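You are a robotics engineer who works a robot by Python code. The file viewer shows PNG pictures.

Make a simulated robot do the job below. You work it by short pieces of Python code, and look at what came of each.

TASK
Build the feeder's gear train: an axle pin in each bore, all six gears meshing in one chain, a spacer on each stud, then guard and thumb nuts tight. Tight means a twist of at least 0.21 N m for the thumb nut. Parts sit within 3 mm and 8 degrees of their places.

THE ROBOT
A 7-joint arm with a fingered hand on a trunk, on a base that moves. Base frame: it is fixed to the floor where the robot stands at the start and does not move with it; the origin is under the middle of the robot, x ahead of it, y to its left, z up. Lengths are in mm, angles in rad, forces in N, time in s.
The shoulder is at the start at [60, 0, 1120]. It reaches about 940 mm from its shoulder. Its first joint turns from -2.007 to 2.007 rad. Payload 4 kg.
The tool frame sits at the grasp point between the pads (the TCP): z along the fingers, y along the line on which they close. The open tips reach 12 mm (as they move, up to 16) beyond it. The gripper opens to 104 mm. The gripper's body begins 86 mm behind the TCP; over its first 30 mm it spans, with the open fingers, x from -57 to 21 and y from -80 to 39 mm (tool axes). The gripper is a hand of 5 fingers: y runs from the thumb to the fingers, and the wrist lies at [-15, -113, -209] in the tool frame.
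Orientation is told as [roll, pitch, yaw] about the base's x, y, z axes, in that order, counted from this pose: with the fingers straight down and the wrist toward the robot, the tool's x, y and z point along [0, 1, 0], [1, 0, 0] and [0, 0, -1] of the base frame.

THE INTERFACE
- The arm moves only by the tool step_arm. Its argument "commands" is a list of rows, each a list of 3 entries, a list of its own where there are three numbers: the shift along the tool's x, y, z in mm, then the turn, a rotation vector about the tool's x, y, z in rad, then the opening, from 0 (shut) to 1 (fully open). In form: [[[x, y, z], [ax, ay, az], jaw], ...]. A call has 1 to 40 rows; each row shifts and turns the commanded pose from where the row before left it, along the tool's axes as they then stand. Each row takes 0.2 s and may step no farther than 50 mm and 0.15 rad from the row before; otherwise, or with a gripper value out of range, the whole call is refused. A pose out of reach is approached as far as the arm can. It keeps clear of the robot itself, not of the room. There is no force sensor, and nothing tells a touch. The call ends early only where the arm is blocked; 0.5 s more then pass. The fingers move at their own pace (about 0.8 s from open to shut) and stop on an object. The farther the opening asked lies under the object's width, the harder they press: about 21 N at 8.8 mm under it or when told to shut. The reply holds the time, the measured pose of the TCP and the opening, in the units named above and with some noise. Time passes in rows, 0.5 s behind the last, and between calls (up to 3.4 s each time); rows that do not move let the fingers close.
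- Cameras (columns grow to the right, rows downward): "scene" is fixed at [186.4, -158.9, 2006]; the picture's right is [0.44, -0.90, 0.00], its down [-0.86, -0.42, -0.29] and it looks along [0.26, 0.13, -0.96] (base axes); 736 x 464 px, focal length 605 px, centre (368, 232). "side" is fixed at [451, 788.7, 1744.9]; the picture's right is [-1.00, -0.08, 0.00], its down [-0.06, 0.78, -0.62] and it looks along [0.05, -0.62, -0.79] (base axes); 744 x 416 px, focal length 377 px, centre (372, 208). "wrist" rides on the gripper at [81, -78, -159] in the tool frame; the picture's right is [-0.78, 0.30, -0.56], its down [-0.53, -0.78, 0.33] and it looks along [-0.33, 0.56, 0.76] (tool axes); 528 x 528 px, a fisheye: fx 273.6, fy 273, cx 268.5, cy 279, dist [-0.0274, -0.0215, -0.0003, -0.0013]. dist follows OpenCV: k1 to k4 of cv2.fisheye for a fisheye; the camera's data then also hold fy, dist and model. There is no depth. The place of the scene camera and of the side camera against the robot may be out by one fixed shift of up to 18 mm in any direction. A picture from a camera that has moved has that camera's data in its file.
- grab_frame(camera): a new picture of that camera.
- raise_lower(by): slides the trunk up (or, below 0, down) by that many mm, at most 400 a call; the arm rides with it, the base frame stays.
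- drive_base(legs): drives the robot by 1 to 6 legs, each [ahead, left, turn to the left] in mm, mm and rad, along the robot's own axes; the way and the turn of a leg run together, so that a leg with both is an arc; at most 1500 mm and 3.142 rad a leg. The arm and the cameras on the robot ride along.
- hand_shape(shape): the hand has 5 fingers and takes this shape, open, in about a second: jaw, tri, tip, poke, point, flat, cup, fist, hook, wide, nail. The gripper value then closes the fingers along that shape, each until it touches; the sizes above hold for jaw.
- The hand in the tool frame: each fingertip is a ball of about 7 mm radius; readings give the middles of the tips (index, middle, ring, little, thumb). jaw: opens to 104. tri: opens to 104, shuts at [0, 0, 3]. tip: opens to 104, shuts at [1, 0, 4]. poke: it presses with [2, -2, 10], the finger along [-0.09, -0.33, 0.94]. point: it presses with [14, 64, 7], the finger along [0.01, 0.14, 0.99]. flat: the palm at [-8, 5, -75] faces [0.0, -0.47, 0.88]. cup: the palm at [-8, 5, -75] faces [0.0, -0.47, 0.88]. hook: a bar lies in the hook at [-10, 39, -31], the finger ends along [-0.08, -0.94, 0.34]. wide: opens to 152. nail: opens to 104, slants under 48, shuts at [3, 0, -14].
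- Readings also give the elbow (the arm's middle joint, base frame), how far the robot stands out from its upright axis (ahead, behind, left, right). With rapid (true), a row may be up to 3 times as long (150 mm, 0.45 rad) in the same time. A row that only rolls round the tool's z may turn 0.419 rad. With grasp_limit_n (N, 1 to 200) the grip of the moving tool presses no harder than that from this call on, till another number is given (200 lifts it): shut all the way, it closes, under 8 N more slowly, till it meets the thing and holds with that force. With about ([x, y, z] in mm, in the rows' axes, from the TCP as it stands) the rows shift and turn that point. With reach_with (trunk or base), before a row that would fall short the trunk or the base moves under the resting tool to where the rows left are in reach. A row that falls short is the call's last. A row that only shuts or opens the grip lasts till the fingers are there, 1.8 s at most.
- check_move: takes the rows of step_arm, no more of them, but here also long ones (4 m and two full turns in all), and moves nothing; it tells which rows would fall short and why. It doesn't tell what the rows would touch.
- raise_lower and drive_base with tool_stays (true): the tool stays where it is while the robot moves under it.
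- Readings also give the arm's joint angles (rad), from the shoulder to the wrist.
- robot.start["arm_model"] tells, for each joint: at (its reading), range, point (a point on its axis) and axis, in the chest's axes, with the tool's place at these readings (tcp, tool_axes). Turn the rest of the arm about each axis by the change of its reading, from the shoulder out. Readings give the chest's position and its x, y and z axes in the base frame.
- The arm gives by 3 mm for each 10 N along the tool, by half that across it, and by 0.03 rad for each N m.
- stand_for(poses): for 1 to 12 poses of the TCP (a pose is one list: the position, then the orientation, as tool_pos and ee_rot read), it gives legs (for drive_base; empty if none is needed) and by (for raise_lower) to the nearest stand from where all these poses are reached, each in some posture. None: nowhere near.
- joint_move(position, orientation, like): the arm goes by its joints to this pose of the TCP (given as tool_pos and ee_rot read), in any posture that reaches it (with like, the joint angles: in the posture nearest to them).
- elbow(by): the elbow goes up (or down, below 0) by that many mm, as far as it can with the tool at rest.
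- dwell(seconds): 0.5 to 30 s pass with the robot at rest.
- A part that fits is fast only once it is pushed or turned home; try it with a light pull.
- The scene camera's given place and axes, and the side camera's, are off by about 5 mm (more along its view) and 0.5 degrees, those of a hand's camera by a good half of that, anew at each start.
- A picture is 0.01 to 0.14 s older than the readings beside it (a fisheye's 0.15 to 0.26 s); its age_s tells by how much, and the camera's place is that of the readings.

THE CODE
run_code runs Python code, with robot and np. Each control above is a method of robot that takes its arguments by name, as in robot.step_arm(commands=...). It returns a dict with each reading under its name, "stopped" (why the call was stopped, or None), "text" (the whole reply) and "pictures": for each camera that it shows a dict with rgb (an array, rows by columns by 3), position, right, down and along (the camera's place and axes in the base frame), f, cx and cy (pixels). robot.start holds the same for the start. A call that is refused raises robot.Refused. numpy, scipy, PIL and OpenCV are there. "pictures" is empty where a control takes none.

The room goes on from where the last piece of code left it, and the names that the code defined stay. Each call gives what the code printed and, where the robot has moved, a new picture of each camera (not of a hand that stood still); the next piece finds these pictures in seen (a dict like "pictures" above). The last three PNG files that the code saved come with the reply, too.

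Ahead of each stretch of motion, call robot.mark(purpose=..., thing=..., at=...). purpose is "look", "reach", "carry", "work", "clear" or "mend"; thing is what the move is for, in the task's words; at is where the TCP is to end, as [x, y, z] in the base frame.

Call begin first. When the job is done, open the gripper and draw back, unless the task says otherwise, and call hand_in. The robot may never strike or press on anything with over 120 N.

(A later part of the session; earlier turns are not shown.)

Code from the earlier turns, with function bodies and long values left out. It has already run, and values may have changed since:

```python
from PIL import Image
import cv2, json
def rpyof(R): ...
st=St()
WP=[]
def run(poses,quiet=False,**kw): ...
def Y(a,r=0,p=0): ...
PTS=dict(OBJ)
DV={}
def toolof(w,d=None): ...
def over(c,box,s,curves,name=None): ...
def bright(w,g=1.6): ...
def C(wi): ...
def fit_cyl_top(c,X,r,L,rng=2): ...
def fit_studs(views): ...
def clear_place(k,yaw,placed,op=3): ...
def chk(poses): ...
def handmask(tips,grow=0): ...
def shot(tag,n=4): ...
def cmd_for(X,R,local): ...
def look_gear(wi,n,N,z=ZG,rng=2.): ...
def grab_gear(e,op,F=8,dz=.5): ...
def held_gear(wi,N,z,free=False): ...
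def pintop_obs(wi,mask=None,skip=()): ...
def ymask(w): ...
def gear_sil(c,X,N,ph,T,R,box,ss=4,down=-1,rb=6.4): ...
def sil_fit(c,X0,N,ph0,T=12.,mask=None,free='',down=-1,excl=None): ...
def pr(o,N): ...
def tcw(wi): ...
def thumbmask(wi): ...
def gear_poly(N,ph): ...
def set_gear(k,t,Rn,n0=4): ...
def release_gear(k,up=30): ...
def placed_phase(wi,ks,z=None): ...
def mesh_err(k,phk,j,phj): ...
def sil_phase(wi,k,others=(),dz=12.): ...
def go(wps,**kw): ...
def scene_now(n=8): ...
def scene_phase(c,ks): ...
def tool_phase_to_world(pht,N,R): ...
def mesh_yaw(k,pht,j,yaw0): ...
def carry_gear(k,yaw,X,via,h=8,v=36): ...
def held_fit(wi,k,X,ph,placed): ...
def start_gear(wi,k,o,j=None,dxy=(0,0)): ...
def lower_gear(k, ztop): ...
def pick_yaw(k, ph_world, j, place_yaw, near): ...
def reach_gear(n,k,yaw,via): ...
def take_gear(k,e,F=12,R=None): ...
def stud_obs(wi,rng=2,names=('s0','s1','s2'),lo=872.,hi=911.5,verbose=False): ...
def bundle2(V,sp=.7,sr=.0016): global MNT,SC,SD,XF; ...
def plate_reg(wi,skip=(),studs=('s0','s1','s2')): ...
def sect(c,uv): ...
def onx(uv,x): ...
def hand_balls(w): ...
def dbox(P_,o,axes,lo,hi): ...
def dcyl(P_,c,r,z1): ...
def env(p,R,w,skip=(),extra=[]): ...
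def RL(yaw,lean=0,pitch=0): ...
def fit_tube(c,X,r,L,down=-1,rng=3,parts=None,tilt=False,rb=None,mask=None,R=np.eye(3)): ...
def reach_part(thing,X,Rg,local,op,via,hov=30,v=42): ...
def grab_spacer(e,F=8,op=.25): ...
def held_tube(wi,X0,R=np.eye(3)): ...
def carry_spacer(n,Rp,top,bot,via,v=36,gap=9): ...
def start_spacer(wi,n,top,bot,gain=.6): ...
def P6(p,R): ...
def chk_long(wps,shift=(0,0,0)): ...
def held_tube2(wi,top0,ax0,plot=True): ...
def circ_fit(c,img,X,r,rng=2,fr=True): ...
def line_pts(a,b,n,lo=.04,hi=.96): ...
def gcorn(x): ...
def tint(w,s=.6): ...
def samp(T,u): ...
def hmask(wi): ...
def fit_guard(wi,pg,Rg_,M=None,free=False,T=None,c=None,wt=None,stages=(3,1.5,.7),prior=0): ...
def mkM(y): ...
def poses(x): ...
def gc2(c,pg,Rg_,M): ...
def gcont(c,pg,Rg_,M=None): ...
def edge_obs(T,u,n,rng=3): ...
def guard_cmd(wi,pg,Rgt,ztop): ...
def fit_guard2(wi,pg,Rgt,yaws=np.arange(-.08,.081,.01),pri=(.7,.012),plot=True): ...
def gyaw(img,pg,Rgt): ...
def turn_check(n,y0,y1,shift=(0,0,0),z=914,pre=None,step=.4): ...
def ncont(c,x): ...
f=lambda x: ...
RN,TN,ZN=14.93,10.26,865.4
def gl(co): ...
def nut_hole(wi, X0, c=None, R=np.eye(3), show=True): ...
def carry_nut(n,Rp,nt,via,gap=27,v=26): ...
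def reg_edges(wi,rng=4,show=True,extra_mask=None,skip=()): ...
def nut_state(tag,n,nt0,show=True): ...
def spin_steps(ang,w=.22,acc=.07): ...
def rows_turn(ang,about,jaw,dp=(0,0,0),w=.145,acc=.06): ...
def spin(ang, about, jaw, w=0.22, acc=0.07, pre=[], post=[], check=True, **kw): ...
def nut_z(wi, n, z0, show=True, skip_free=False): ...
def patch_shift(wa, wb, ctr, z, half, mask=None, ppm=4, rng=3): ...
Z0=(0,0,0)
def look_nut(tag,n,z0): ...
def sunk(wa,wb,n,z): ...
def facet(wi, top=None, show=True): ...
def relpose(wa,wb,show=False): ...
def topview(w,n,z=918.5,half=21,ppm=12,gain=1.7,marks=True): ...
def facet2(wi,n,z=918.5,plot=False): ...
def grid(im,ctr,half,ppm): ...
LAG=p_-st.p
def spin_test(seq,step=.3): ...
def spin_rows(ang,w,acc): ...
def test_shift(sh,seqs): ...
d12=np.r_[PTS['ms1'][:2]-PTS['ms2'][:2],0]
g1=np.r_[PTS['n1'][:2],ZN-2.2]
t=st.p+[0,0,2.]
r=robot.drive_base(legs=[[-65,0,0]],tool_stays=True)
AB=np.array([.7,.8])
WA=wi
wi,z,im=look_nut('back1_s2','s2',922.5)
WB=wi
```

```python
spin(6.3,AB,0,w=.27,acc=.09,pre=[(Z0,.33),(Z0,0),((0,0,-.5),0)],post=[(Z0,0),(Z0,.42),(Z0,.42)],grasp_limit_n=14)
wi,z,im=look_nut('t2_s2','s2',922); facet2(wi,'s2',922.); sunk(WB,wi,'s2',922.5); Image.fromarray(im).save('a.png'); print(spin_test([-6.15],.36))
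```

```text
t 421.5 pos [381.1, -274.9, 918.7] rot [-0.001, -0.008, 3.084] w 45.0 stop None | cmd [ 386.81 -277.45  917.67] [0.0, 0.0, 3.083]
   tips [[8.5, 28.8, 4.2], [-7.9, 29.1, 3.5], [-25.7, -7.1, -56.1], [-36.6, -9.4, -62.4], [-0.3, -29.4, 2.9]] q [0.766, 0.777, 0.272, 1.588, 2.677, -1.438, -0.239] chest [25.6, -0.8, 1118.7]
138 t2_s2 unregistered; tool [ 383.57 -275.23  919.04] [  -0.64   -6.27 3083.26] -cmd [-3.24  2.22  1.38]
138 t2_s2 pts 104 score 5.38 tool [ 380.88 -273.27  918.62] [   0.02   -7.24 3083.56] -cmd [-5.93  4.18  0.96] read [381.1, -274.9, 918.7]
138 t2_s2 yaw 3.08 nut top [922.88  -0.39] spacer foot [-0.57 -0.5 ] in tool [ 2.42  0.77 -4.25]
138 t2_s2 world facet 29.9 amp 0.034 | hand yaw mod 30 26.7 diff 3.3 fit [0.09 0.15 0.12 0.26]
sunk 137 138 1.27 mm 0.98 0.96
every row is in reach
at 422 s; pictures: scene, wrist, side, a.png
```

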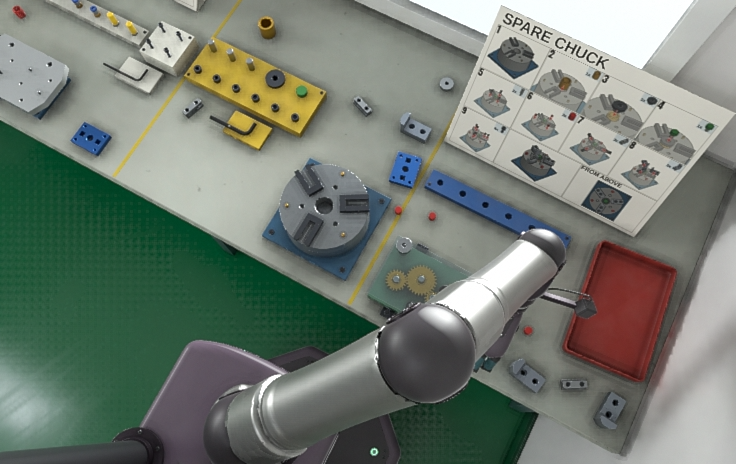

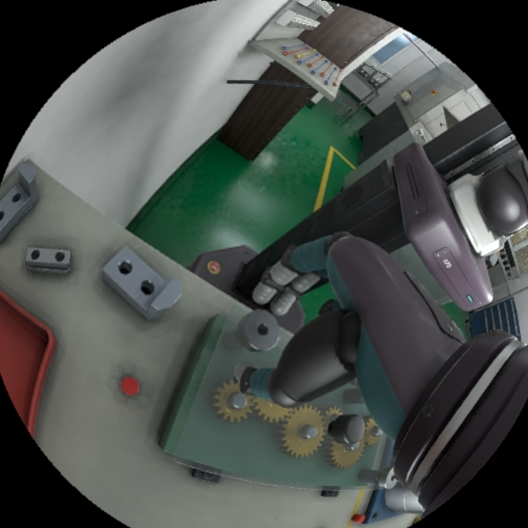

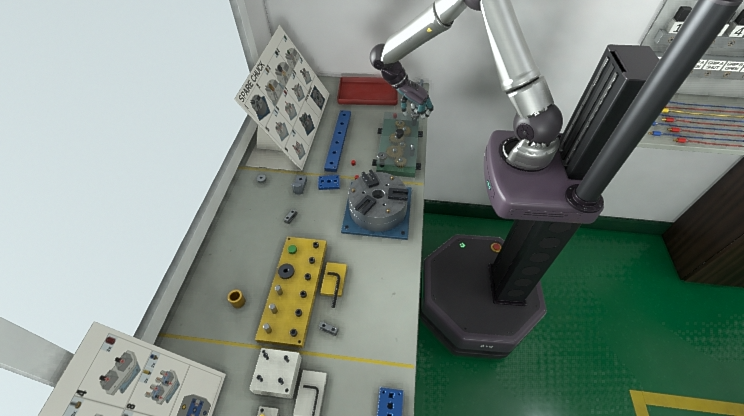

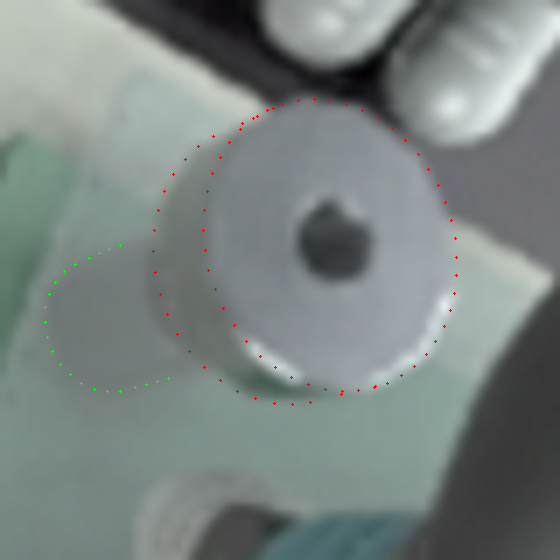

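```python
WA=wi
for k in range(2):
    spin(-6.2,AB,.42,w=.36,acc=.1,pre=[((0,-.6 if k==0 else 0,0),.42)],post=[((0,0,-.9),.42),(Z0,.33),(Z0,0)])
    spin(6.2,AB,0,w=.27,acc=.09,post=[(Z0,0),(Z0,.42),(Z0,.42)])
    wi,z,im=look_nut('t%d_s2'%(3+k),'s2',921-k); facet2(wi,'s2',921.); sunk(WA,wi,'s2',921.); WA=wi
Image.fromarray(im).save('a.png')
```

```text
t 428.4 pos [381.3, -276.8, 917.1] rot [0.001, -0.008, 2.995] w 22.4 stop None | cmd [ 386.86 -278.12  916.77] [0.0, 0.0, 3.0]
   tips [[9.2, 19.5, 4.8], [-8.8, 18.7, 3.6], [-25.2, -6.3, -60.7], [-36.5, -8.2, -67.2], [-0.6, -17.9, 3.1]] q [1.279, 1.143, 1.122, 1.562, -0.955, 1.805, -2.922] chest [25.1, -1.1, 1119.0]
t 435.2 pos [381.3, -276.4, 917.3] rot [0.003, -0.012, 3.088] w 43.0 stop None | cmd [ 386.81 -278.05  916.77] [0.0, 0.0, 3.083]
   tips [[9.0, 29.2, 4.2], [-8.8, 28.9, 4.4], [-24.9, -6.6, -55.1], [-36.4, -8.2, -61.5], [0.5, -29.4, 2.4]] q [0.771, 0.784, 0.279, 1.588, 2.669, -1.44, -0.234] chest [25.1, 0.1, 1120.1]
139 t3_s2 unregistered; tool [ 382.4  -275.86  918.37] [   1.54   -8.76 3087.36] -cmd [-4.4   2.19  1.6 ]
139 t3_s2 pts 105 score 5.42 tool [ 380.19 -274.82  917.55] [   0.28  -10.47 3084.6 ] -cmd [-6.61  3.23  0.78] read [381.3, -276.4, 917.3]
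139 t3_s2 yaw 3.08 nut top [921.18  -0.08] spacer foot [-0.56 -0.36] in tool [ 1.06  0.4  -3.62]
139 t3_s2 world facet 22.6 amp 0.063 | hand yaw mod 30 26.7 diff 26.0 fit [-0.51  0.88  0.13 -0.28]
sunk 138 139 1.39 mm 0.98 0.95
t 442.7 pos [382.4, -276.0, 916.5] rot [0.002, -0.011, 2.998] w 22.3 stop None | cmd [ 386.86 -278.12  915.87] [0.0, 0.0, 3.0]
   tips [[8.9, 19.2, 4.0], [-9.4, 18.7, 3.4], [-25.0, -6.0, -64.1], [-36.1, -7.2, -69.2], [-0.4, -18.1, 2.0]] q [1.271, 1.14, 1.107, 1.56, -0.951, 1.798, -2.927] chest [25.8, -0.9, 1120.5]
t 449.7 pos [382.0, -276.0, 918.6] rot [0.003, -0.01, 3.083] w 43.6 stop None | cmd [ 386.81 -278.05  915.87] [0.0, 0.0, 3.083]
   tips [[8.8, 28.2, 4.2], [-9.1, 28.2, 4.0], [-25.3, -7.3, -55.6], [-36.0, -7.9, -61.4], [-0.3, -30.1, 2.4]] q [0.78, 0.785, 0.291, 1.587, 2.667, -1.443, -0.227] chest [25.6, -0.6, 1119.5]
140 t4_s2 unregistered; tool [ 382.99 -275.23  917.29] [  -0.27   -7.19 3081.22] -cmd [-3.81  2.82  1.42]
140 t4_s2 pts 94 score 5.49 tool [ 380.45 -273.33  916.61] [   1.07   -7.53 3079.73] -cmd [-6.35  4.72  0.74] read [382.0, -276.0, 918.6]
140 t4_s2 yaw 3.08 nut top [920.27  -0.34] spacer foot [ 0.07 -0.48] in tool [ 2.38  0.37 -3.66]
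140 t4_s2 world facet 23.8 amp 0.059 | hand yaw mod 30 26.7 diff 27.1 fit [ 0.07  0.43  0.07 -0.26]
sunk 139 140 1.39 mm 0.97 0.96
at 450 s; pictures: scene, wrist, side, a.png
```

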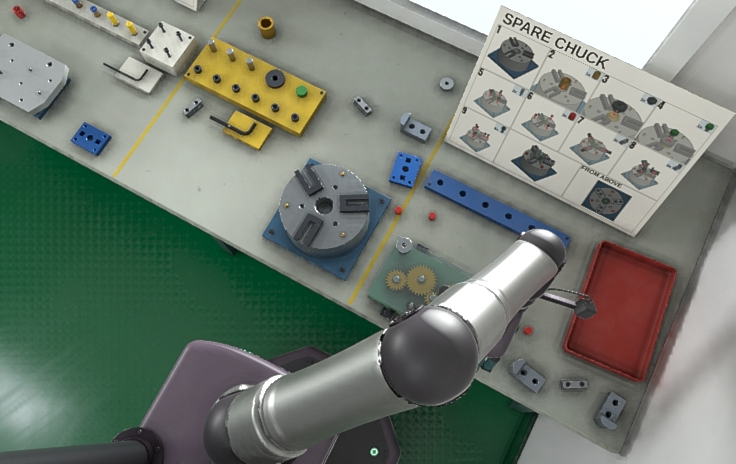

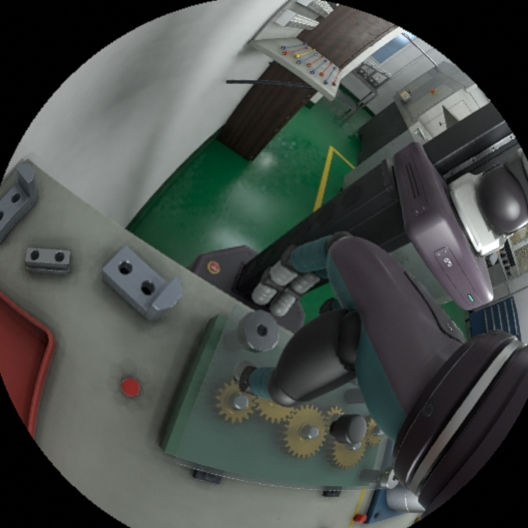

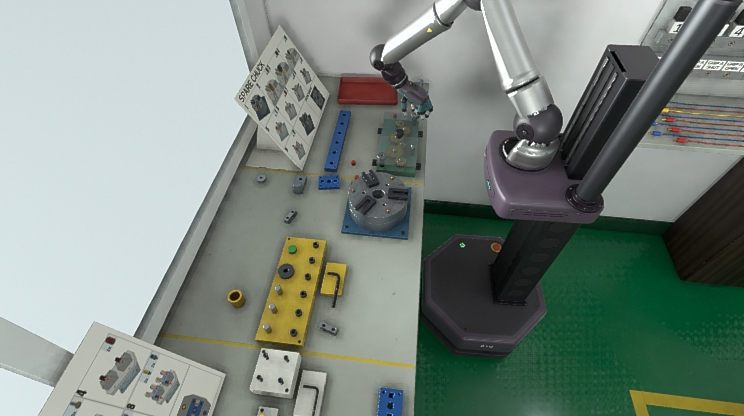

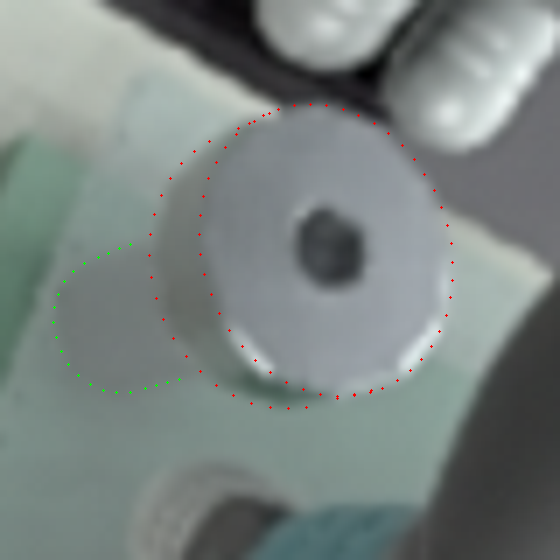

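```python
def twist_look(tag,n,z=918.5):
    wi=shot(tag,8); p_,R_=toolof(WP[wi],DV[wi])
    if not np.any(DV[wi]): DV[wi][:3]+=.6*(st.p+LAG-p_)*[1,1,0]
    reg_edges(wi,2.4,show=False,skip=(n,)); p_,R_=toolof(WP[wi],DV[wi]); facet2(wi,n,z)
    h,_=nut_hole(wi,[1,1,-2.5],tcw(wi)); lag=(st.last['ee_rot'][2]-rpyof(st.R)[2]+np.pi)%(2*np.pi)-np.pi; lag2=(rpyof(R_)[2]-rpyof(st.R)[2]+np.pi)%(2*np.pi)-np.pi
    print('   hole in tool',h,'yaw lag mrad: reading',round(lag*1000,1),'camera',round(lag2*1000,1))
    return wi,over(bright(tcw(wi),1.5),(215,270,325,380),5,[])
LAG=np.array([-6.3,3.6,1.])
spin(-6.2,AB,.42,w=.36,acc=.1,pre=[((0,-.4,0),.42)],post=[((0,0,-.8),.42),(Z0,.33),(Z0,0),(Z0,0),(Z0,0)],grasp_limit_n=200)
wa,ia=twist_look('g5_s2','s2')
spin(3.0,AB,0,w=.22,acc=.07,post=[(Z0,0)])
wb,ib=twist_look('t5_s2','s2'); Image.fromarray(np.hstack([ia,ib])).save('a.png')
```

```text
t 456.6 pos [382.2, -276.0, 917.1] rot [0.003, -0.01, 3.001] w 22.8 stop None | cmd [ 386.86 -278.52  915.07] [0.0, 0.0, 3.0]
   tips [[8.0, 17.2, 3.2], [-9.2, 17.9, 3.7], [-24.4, -6.5, -60.4], [-36.5, -8.2, -65.2], [1.0, -18.1, 2.5]] q [1.271, 1.136, 1.105, 1.562, -0.949, 1.796, -2.93] chest [25.2, -1.1, 1119.2]
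141 g5_s2 unregistered; tool [ 382.24 -277.59  916.3 ] [   0.63   -8.25 2999.54] -cmd [-4.62  0.93  1.23]
141 g5_s2 pts 90 score 5.8 tool [ 380.53 -276.01  917.74] [  -0.17   -8.07 2994.99] -cmd [-6.33  2.51  2.67] read [382.2, -276.0, 917.1]
141 g5_s2 world facet 20.0 amp 0.036 | hand yaw mod 30 21.9 diff 28.1 fit [-1.41  1.34 -0.04 -0.48]
   hole in tool [-0.06  1.2  -2.5 ] yaw lag mrad: reading 1.0 camera -5.0
t 460.3 pos [378.7, -275.0, 916.7] rot [0.009, 0.003, -0.001] w 21.3 stop None | cmd [ 385.17 -279.8   915.07] [0.0, 0.0, 0.0]
   tips [[9.6, 15.8, 3.1], [-7.7, 17.8, 2.3], [-25.8, -4.3, -65.1], [-36.7, -5.3, -71.2], [-0.4, -18.3, 2.1]] q [1.782, 0.726, 0.927, 2.112, 0.019, 0.216, -1.108] chest [24.7, -0.0, 1118.5]
142 t5_s2 n 38 tool [ 379.59 -274.14  916.09] [7.45 5.28 5.21] -cmd [-5.57  5.66  1.02] d [-0.58  0.47 -0.  ] [0.25 0.75 4.75] rms 0.05
142 t5_s2 pts 193 score 5.23 tool [ 378.93 -275.4   915.74] [6.29 5.02 1.3 ] -cmd [-6.24  4.41  0.68] read [378.7, -275.0, 916.7]
142 t5_s2 world facet 4.6 amp 0.072 | hand yaw mod 30 0.0 diff 4.6 fit [-1.43  0.7   0.03  0.4 ]
   hole in tool [ 0.58  0.41 -2.5 ] yaw lag mrad: reading -1.0 camera 1.3
at 460 s; pictures: scene, wrist, side, a.png
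```

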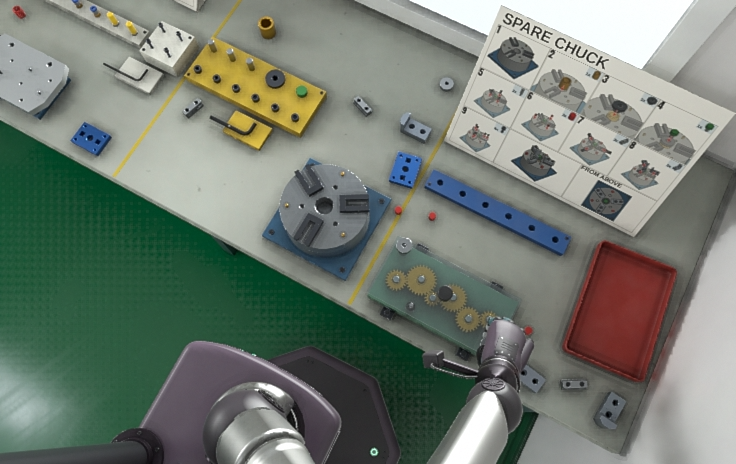

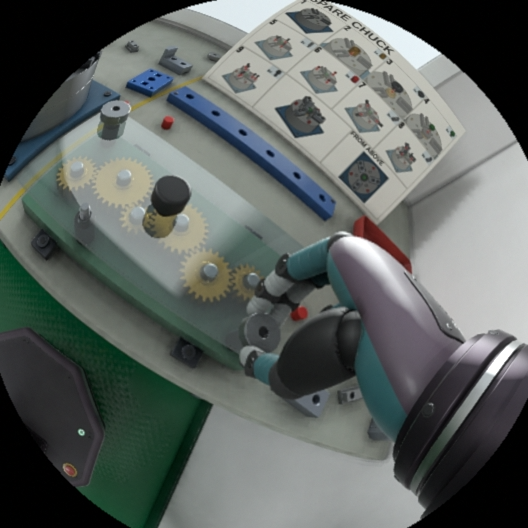

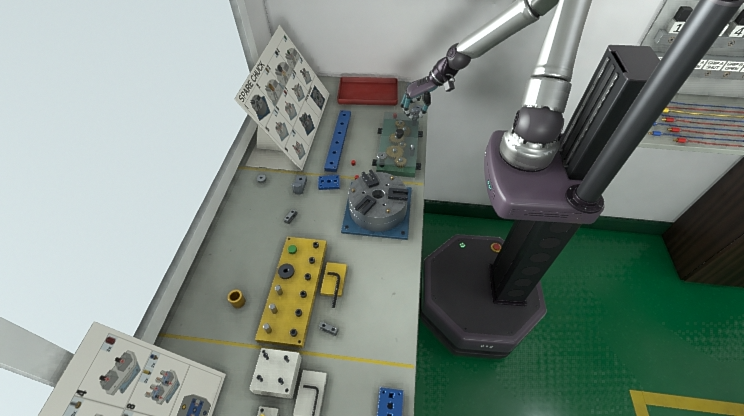

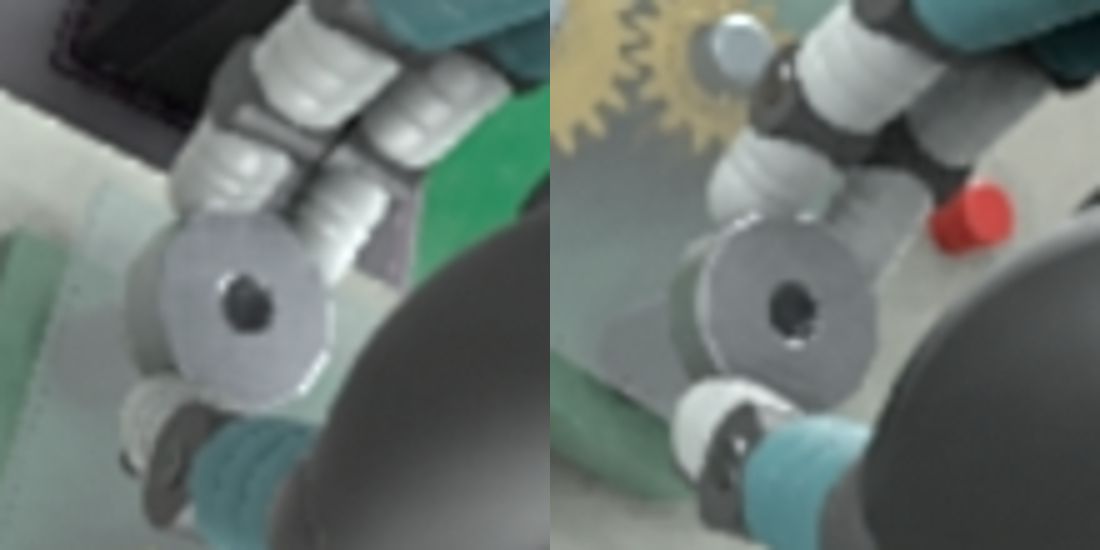

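```python
ims=[ib]
spin(.785,AB,0,w=.16,acc=.08,post=[(Z0,0)])
wc,ic=twist_look('t6_s2','s2'); ims.append(ic); Image.fromarray(np.hstack(ims)).save('a.png')
```

```text
t 462.3 pos [381.8, -274.7, 915.9] rot [0.002, 0.005, -0.787] w 21.7 stop None | cmd [ 384.91 -279.03  915.07] [0.0, 0.0, -0.785]
   tips [[7.7, 15.9, 3.8], [-8.4, 17.6, 3.7], [-25.8, -4.3, -65.1], [-36.7, -5.3, -71.2], [-1.1, -19.5, 2.5]] q [1.155, 0.436, 0.408, 2.283, 0.614, -0.237, -0.7] chest [25.1, -0.2, 1118.6]
143 t6_s2 n 13 tool [ 380.35 -274.58  916.36] [  -2.      5.57 -783.16] -cmd [-4.56  4.45  1.3 ] d [-0.93  0.86 -0.07] [-0.97  1.02  2.11] rms 0.08
143 t6_s2 pts 160 score 6.16 tool [ 379.69 -275.01  915.76] [   3.22    6.92 -788.14] -cmd [-5.22  4.02  0.69] read [381.8, -274.7, 915.9]
143 t6_s2 world facet 28.7 amp 0.088 | hand yaw mod 30 15.0 diff 13.7 fit [-1.39  0.24  0.06 -0.13]
   hole in tool [-0.34  0.38 -2.5 ] yaw lag mrad: reading -2.0 camera -3.1
at 462 s; pictures: scene, wrist, side, a.png
```

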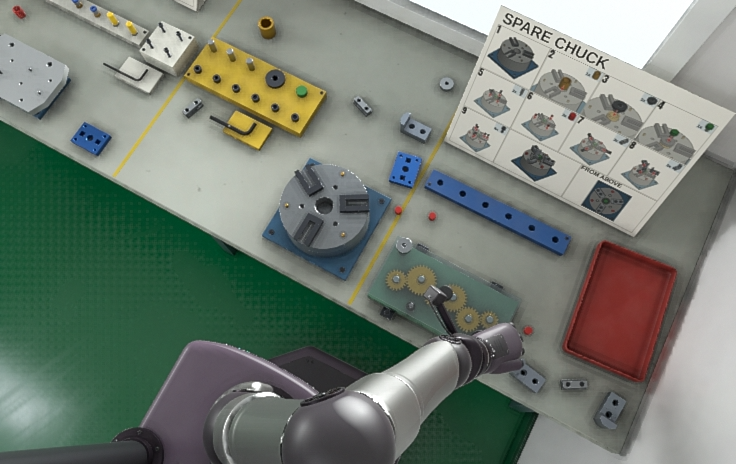

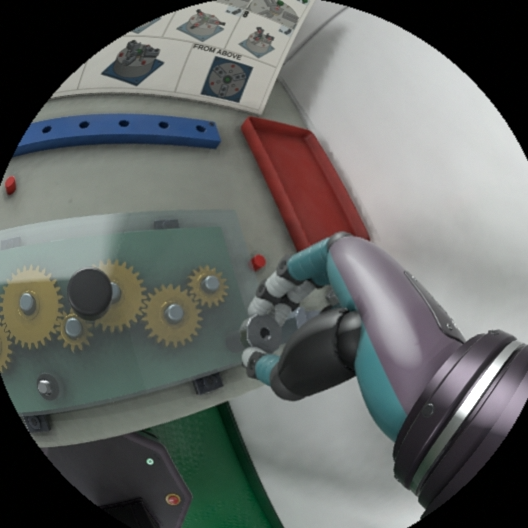

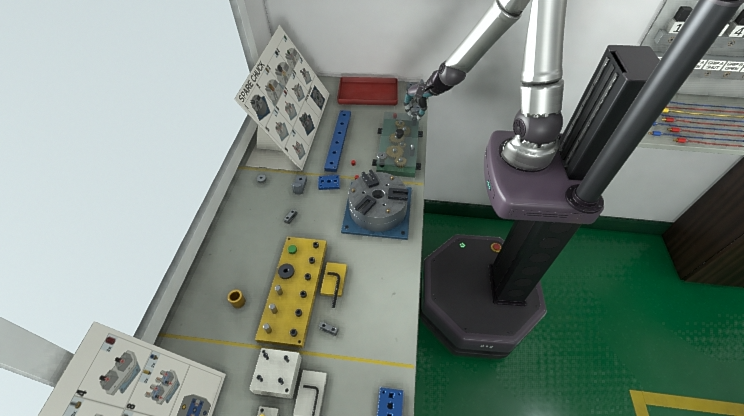

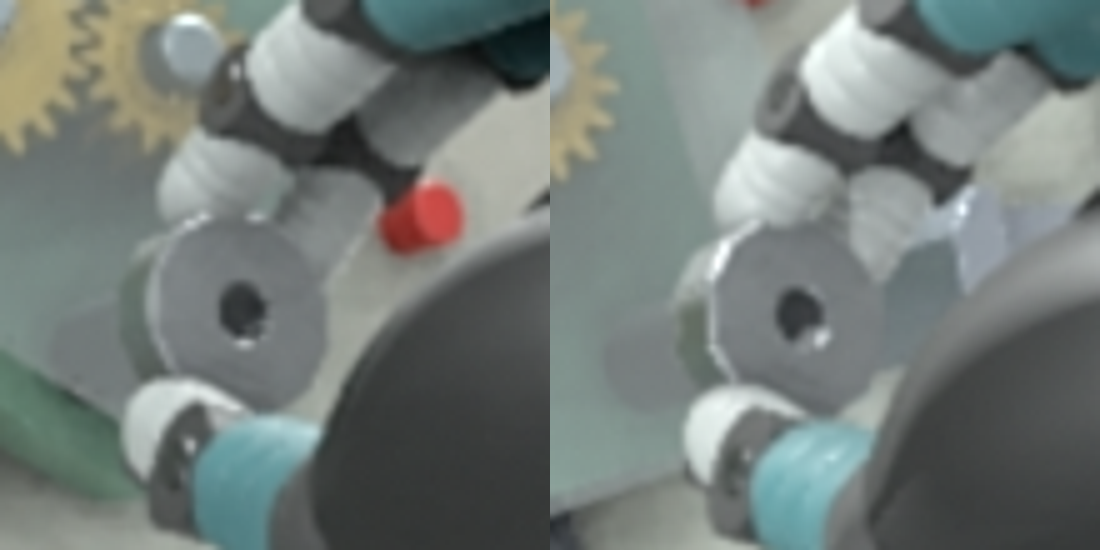

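```python
spin(.785,AB,0,w=.16,acc=.08,post=[(Z0,0)])
wd,id_=twist_look('t7_s2','s2'); ims.append(id_); Image.fromarray(np.hstack(ims)).save('a.png')
```

```text
t 464.4 pos [382.7, -274.3, 914.8] rot [-0.001, 0.001, -1.564] w 20.6 stop None | cmd [ 385.27 -278.3   915.07] [0.0, 0.0, -1.57]
   tips [[9.0, 14.4, 3.0], [-7.5, 19.0, 3.5], [-25.8, -4.3, -65.1], [-36.7, -5.3, -71.2], [-2.3, -18.2, 2.5]] q [0.702, 0.471, 0.204, 2.176, 1.73, -0.644, -0.866] chest [26.1, 0.3, 1119.3]
144 t7_s2 unregistered; tool [ 383.28 -274.15  915.58] [   -3.82    -0.94 -1563.35] -cmd [-1.99  4.15  0.52]
144 t7_s2 pts 75 score 6.12 tool [ 381.49 -274.35  915.99] [   -3.26    -0.96 -1570.19] -cmd [-3.78  3.95  0.92] read [382.7, -274.3, 914.8]
144 t7_s2 world facet 25.1 amp 0.026 | hand yaw mod 30 0.0 diff 25.0 fit [-1.02  1.    0.04 -0.18]
   hole in tool [-1.13  1.06 -2.5 ] yaw lag mrad: reading 6.0 camera -0.2
at 464 s; pictures: scene, wrist, side, a.png
```

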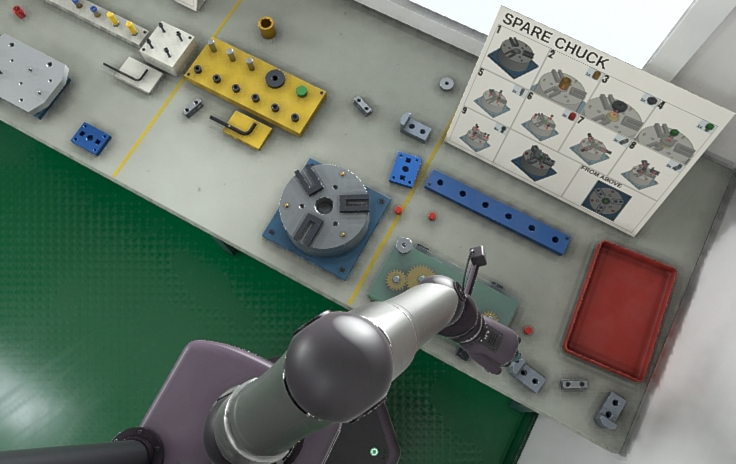

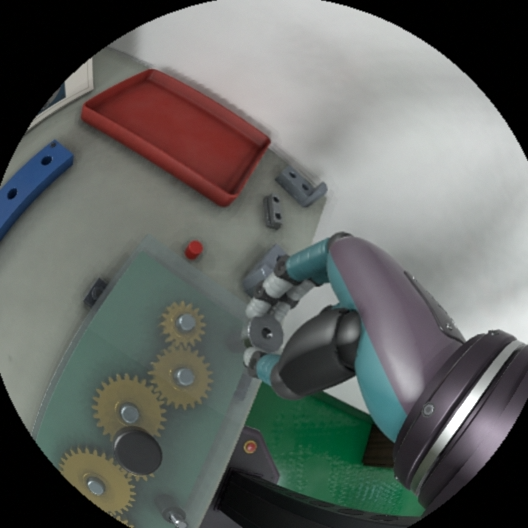

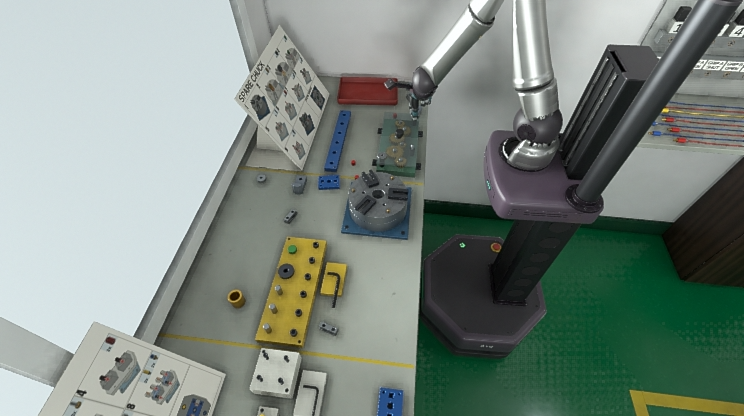

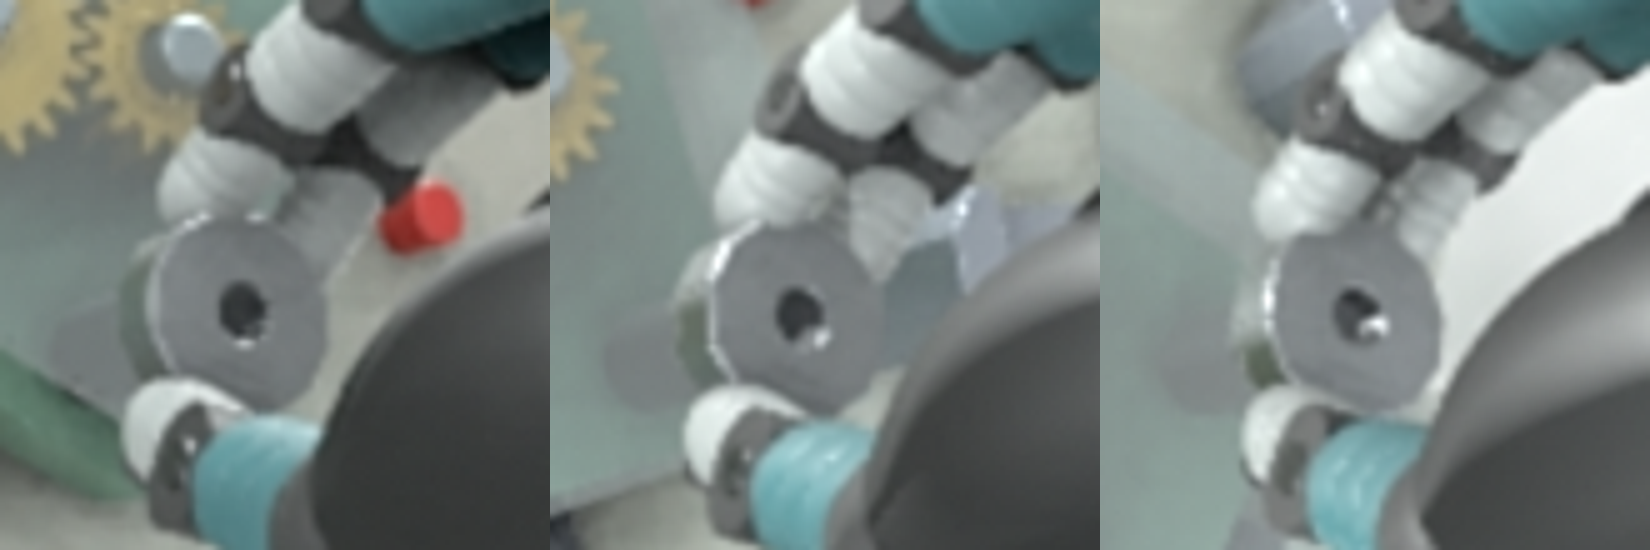

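```python
spin(.26,AB,0,w=.06,acc=.06,post=[(Z0,0),(Z0,0)])
we,ie=twist_look('t8_s2','s2')
Image.fromarray(np.hstack([id_,ie])).save('a.png')
Image.fromarray(np.hstack([topview(w,'s2',half=20,ppm=10) for w in (wb,wc,wd,we)])).save('b.png')
```

```text
t 466.4 pos [384.7, -277.8, 916.8] rot [0.001, -0.004, -1.825] w 20.6 stop None | cmd [ 385.5  -278.15  915.07] [0.0, 0.0, -1.83]
   tips [[8.0, 12.4, 2.5], [-8.1, 19.4, 4.4], [-25.8, -4.3, -65.1], [-36.7, -5.3, -71.2], [9.2, -11.6, 1.2]] q [0.667, 0.518, 0.223, 2.087, 1.941, -0.808, -0.81] chest [27.0, -0.6, 1119.9]
145 t8_s2 unregistered; tool [ 385.48 -276.6   917.77] [   -0.23    -5.76 -1823.95] -cmd [-0.01  1.55  2.7 ]
145 t8_s2 pts 100 score 5.42 tool [ 384.22 -276.22  916.18] [   -1.23    -8.16 -1827.21] -cmd [-1.27  1.93  1.12] read [384.7, -277.8, 916.8]
145 t8_s2 world facet 24.6 amp 0.053 | hand yaw mod 30 15.1 diff 9.4 fit [-0.6   0.52 -0.    0.01]
   hole in tool [-4.1  -0.27 -2.5 ] yaw lag mrad: reading 5.0 camera 2.8
at 466 s; pictures: scene, wrist, side, a.png, b.png
```

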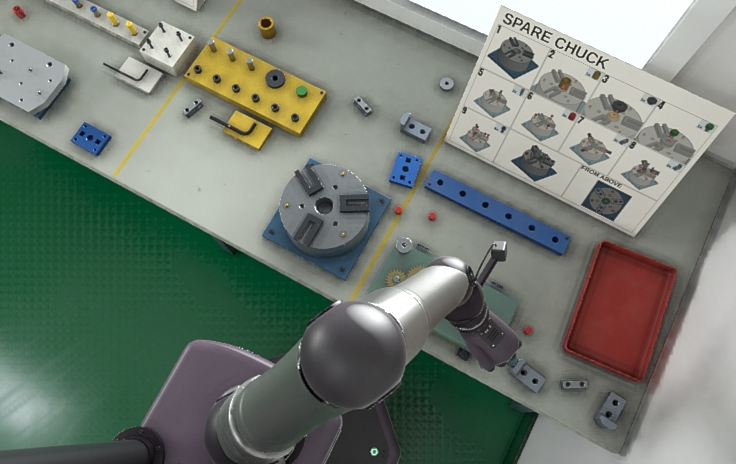

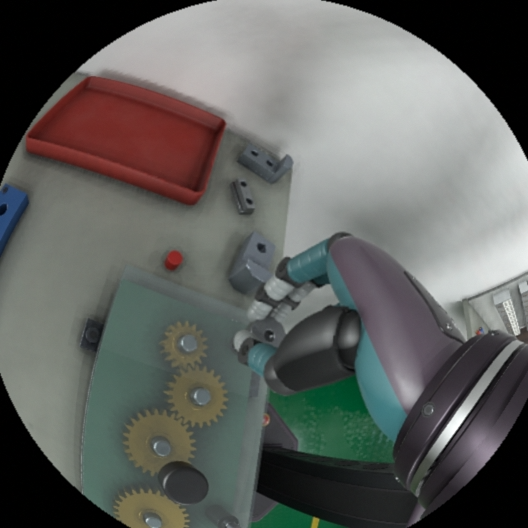

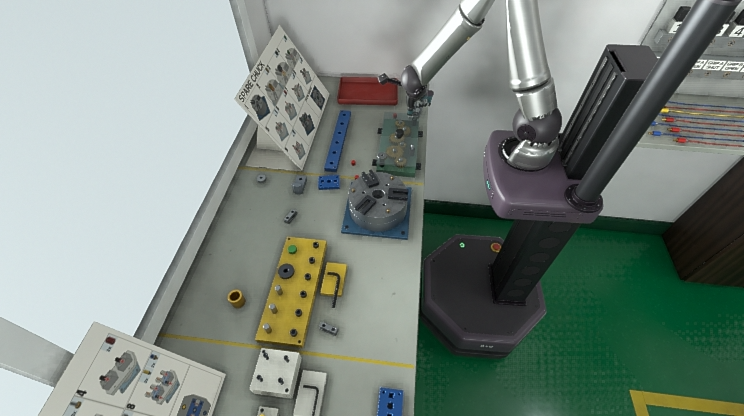

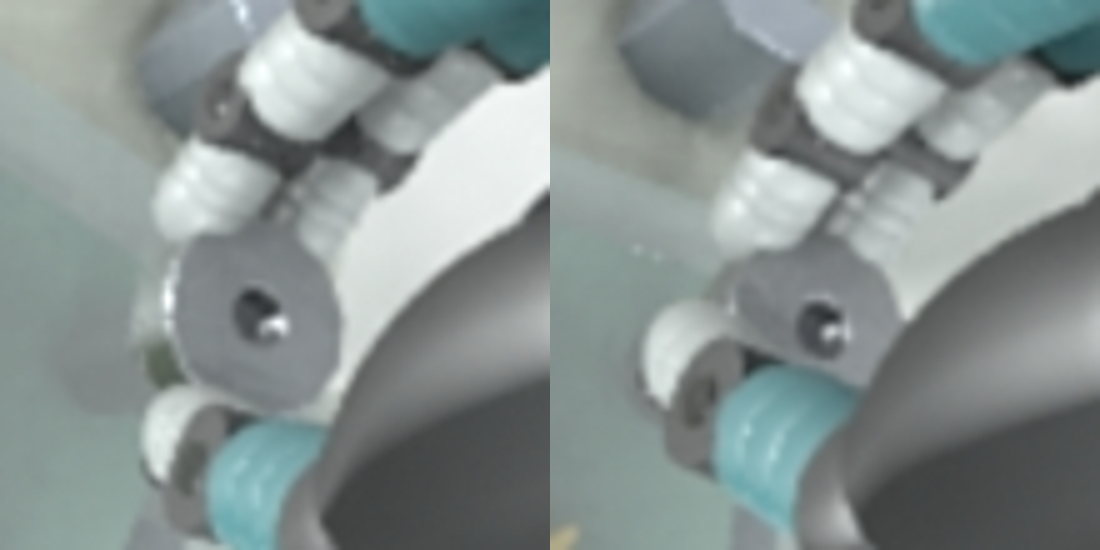

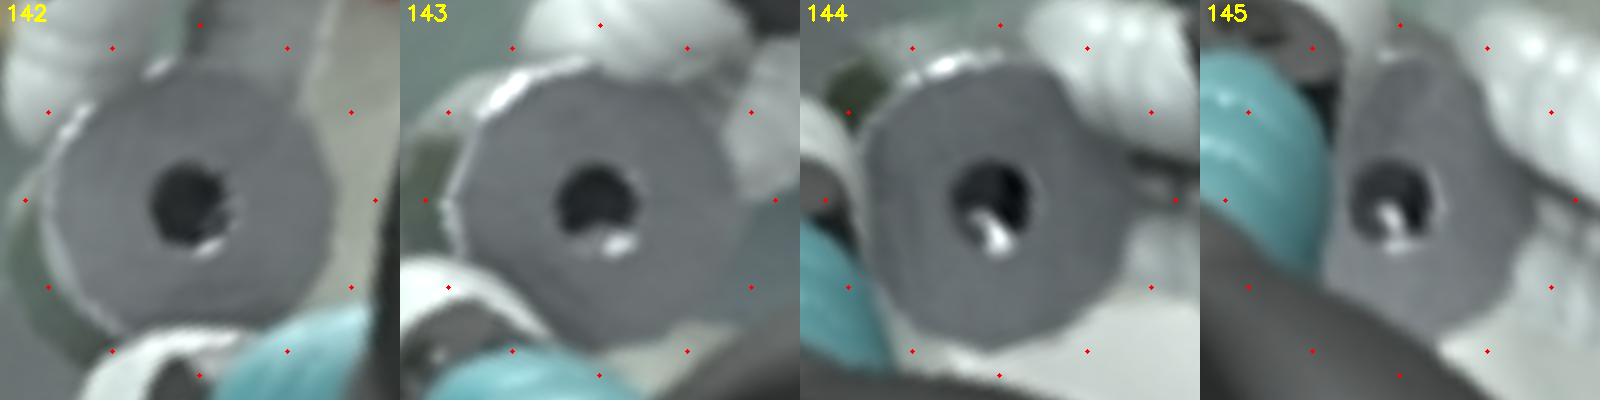

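```python
t=st.p.copy(); run([(t,st.R,.3),(t,st.R,.43),(t,st.R,.43),(t,st.R,.43)])
wo=shot('open_s2',8); xr=relpose(we,wo)
p_,R_=toolof(WP[wo],DV[wo]); DV[wo][:3]+=.6*(st.p+[-4,3.5,0]-p_)*[1,1,0]; reg_edges(wo,2.4,show=False,skip=('s2',)); z,im=nut_z(wo,'s2',918.5); facet2(wo,'s2')
def torque(xr,r):
    F=st.R.T@(-xr[:3])/.15; tz=xr[5]/30*-1
    print('hand torque',round(tz,3),'side force',F[:2].round(1),'about the stud',round(tz+(r[0]*F[1]-r[1]*F[0])/1000,3))
torque(xr,[-4.1,-.3]); Image.fromarray(im).save('a.png')
```

```text
t 469.1 pos [380.0, -275.7, 916.4] rot [-0.006, 0.002, -1.828] w 45.6 stop None | cmd [ 385.5  -278.15  915.07] [0.0, 0.0, -1.83]
   tips [[8.6, 30.1, 3.8], [-8.7, 29.9, 4.8], [-25.0, -7.2, -55.0], [-35.9, -7.7, -61.9], [-0.2, -30.8, 3.1]] q [0.675, 0.517, 0.223, 2.091, 1.951, -0.81, -0.824] chest [24.4, -0.2, 1119.0]
146 open_s2 unregistered; tool [ 379.7  -274.84  916.12] [   -7.76     1.42 -1829.65] -cmd [-5.8   3.31  1.06]
rel 145 146 n 208 med 0.23 shift beyond cmd [-5.15  1.87  0.36] rot beyond cmd (mrad) [ 7.84  6.33 -5.76]
146 open_s2 pts 102 score 5.53 tool [ 379.05 -274.38  916.23] [   -8.21    -1.24 -1833.39] -cmd [-6.45  3.77  1.17] read [380.0, -275.7, 916.4]
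146 open_s2 yaw -1.83 nut top [918.56  -1.15] spacer foot [-2.5  -0.86] in tool [ 0.23  0.48 -2.33]
146 open_s2 world facet 14.1 amp 0.067 | hand yaw mod 30 15.1 diff 29.0 fit [-0.85  0.75  0.11 -0.13]
hand torque 0.192 side force [36.4  3.2] about the stud 0.19
at 469 s; pictures: scene, wrist, side, a.png
```

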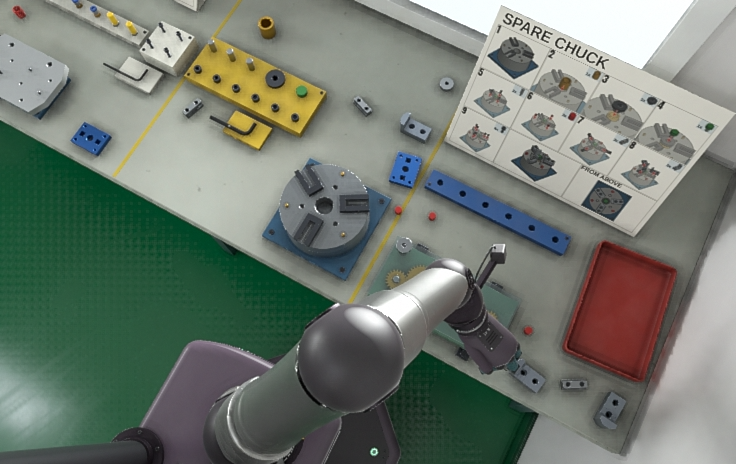

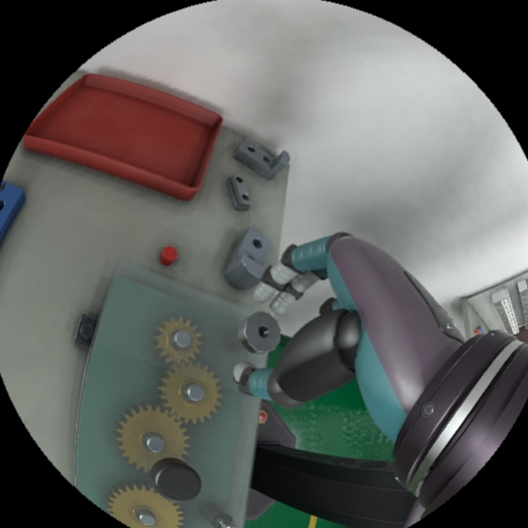

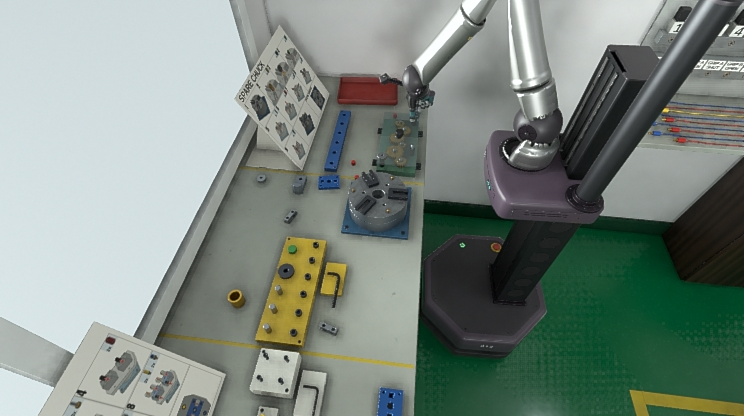

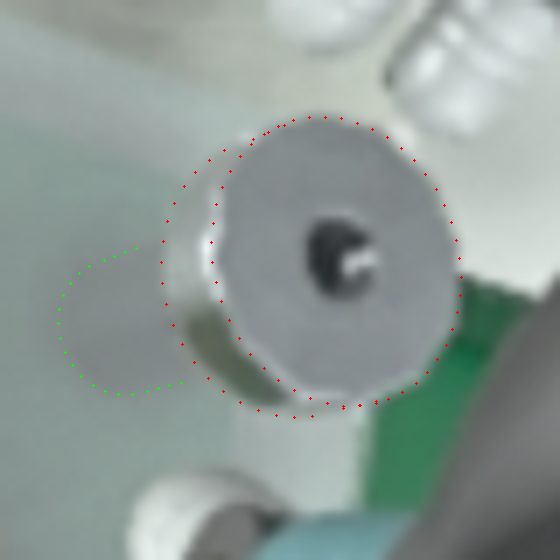

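```python
def tv2(w,n,th,z=918.5):
    im=topview(w,n,z=z,half=20,ppm=12,marks=False)
    for a in np.radians(np.arange(0,360,30)+th): cv2.line(im,(int(240-np.sin(a)*16.5*12),int(240-np.cos(a)*16.5*12)),(int(240-np.sin(a)*18.5*12),int(240-np.cos(a)*18.5*12)),(255,0,0),1)
    return im
Image.fromarray(np.vstack([np.hstack([tv2(w,'s2',th) for w,th in ((141,20),(142,4.6),(143,28.7))]),np.hstack([tv2(w,'s2',th) for w,th in ((144,25.1),(145,24.6),(146,14.1))])])).save('a.png')
```

```text
at 469 s; pictures: a.png
```

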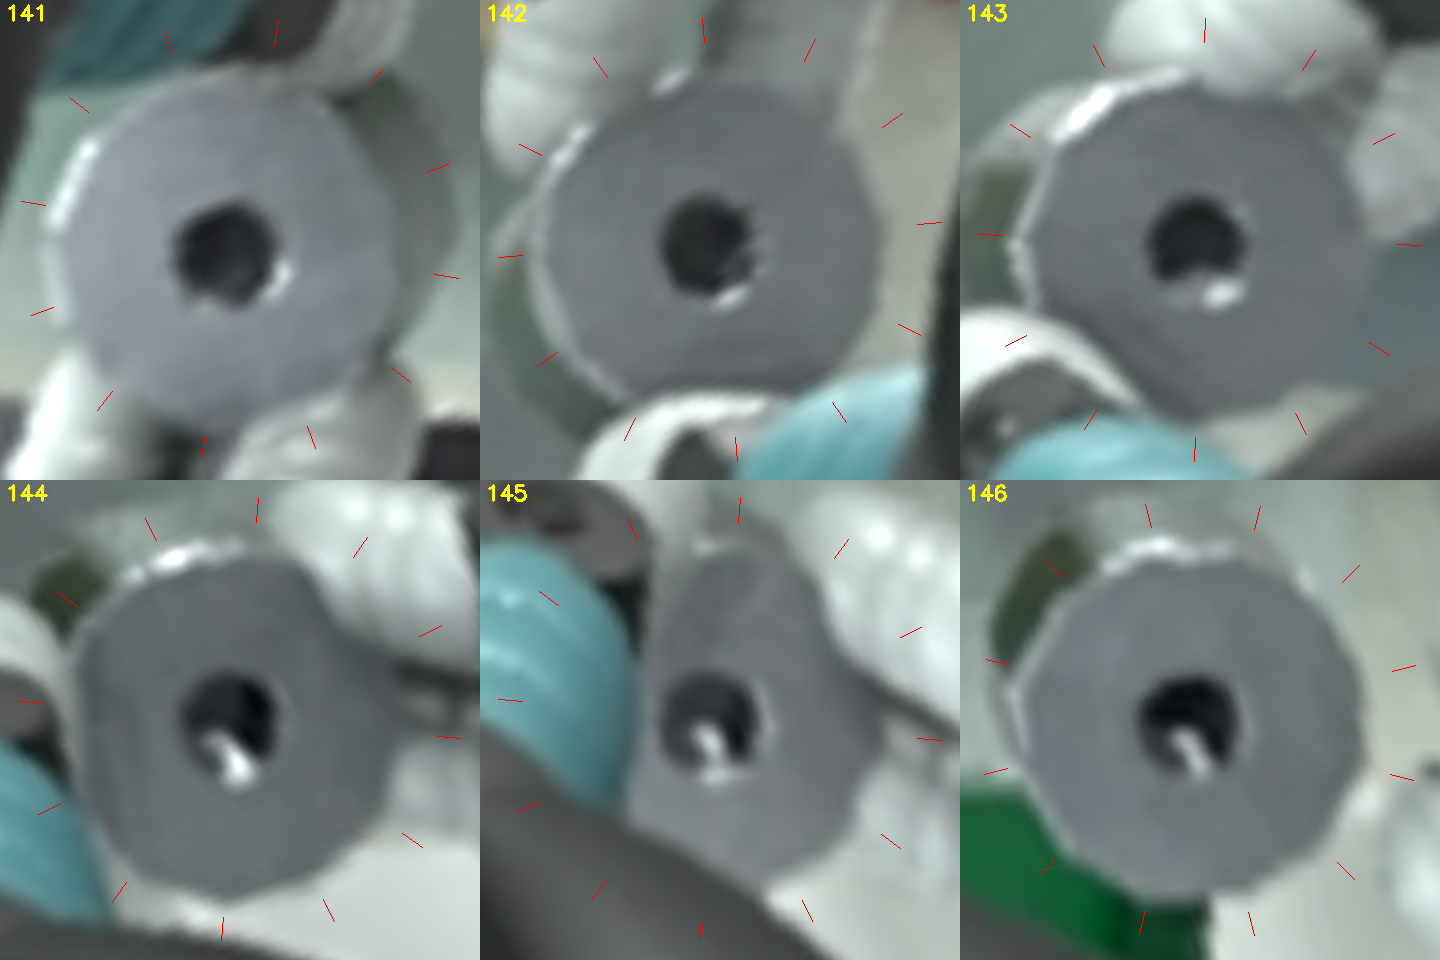

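```python
LAG=p_-st.p if False else np.array([-5.5,3.7,1.])
t=st.p+st.R@np.array([-1.3,-.4,0])+[0,0,-.3]
run([(t,st.R,.33),(t,st.R,0),(t,st.R,0),(t,st.R,0),(t,st.R,0)])
wa,ia=twist_look('g6_s2','s2')
AB=np.array([1.5,.8]); spin(.4,AB,0,w=.08,acc=.08,post=[(Z0,0),(Z0,0)])
wb,ib=twist_look('t9_s2','s2'); relpose(wa,wb)
Image.fromarray(np.hstack([ia,ib])).save('a.png'); Image.fromarray(np.hstack([tv2(w,'s2',14.1) for w in (wo,wa,wb)])).save('b.png')
```

```text
t 471.3 pos [377.6, -276.3, 916.3] rot [-0.006, 0.0, -1.831] w 21.1 stop None | cmd [ 384.34 -277.43  914.77] [0.0, 0.0, -1.83]
   tips [[8.3, 17.7, 4.7], [-8.8, 15.9, 3.5], [-25.9, -7.4, -63.8], [-35.7, -7.0, -68.8], [-0.1, -19.0, 2.8]] q [0.674, 0.517, 0.223, 2.096, 1.95, -0.808, -0.819] chest [24.2, -0.3, 1119.0]
147 g6_s2 unregistered; tool [ 379.87 -273.73  915.93] [   -7.77     1.33 -1831.88] -cmd [-4.47  3.7   1.16]
147 g6_s2 pts 103 score 5.46 tool [ 376.71 -274.73  915.17] [   -9.93    -3.1  -1835.26] -cmd [-7.63  2.7   0.4 ] read [377.6, -276.3, 916.3]
147 g6_s2 world facet 14.8 amp 0.083 | hand yaw mod 30 15.1 diff 29.6 fit [-0.79  0.59 -0.03 -0.43]
   hole in tool [ 3.43 -0.35 -2.5 ] yaw lag mrad: reading -1.0 camera -5.3
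t 473.1 pos [379.2, -276.2, 916.8] rot [-0.009, -0.008, -2.217] w 17.7 stop None | cmd [ 384.89 -277.04  914.77] [0.0, 0.0, -2.23]
   tips [[8.4, 15.7, 4.7], [-8.7, 16.2, 4.3], [-25.0, -4.1, -65.0], [-37.1, -6.9, -70.7], [-6.5, -18.8, 2.3]] q [0.649, 0.597, 0.229, 1.944, 2.203, -1.031, -0.698] chest [24.5, -0.5, 1119.0]
148 t9_s2 unregistered; tool [ 380.38 -275.03  915.59] [   -9.82    -7.41 -2219.29] -cmd [-4.51  2.    0.82]
148 t9_s2 pts 123 score 5.57 tool [ 377.49 -274.64  913.95] [   -8.44    -9.81 -2220.87] -cmd [-7.4   2.4  -0.81] read [379.2, -276.2, 916.8]
148 t9_s2 world facet 18.6 amp 0.07 | hand yaw mod 30 22.2 diff 26.4 fit [-0.34  0.95  0.02 -0.22]
   hole in tool [ 1.57 -1.12 -2.5 ] yaw lag mrad: reading 13.0 camera 9.1
rel 147 148 n 195 med 3.02 shift beyond cmd [-0.51 -0.81 -2.43] rot beyond cmd (mrad) [-13.27 -12.92  16.98]
at 473 s; pictures: scene, wrist, side, a.png, b.png
```

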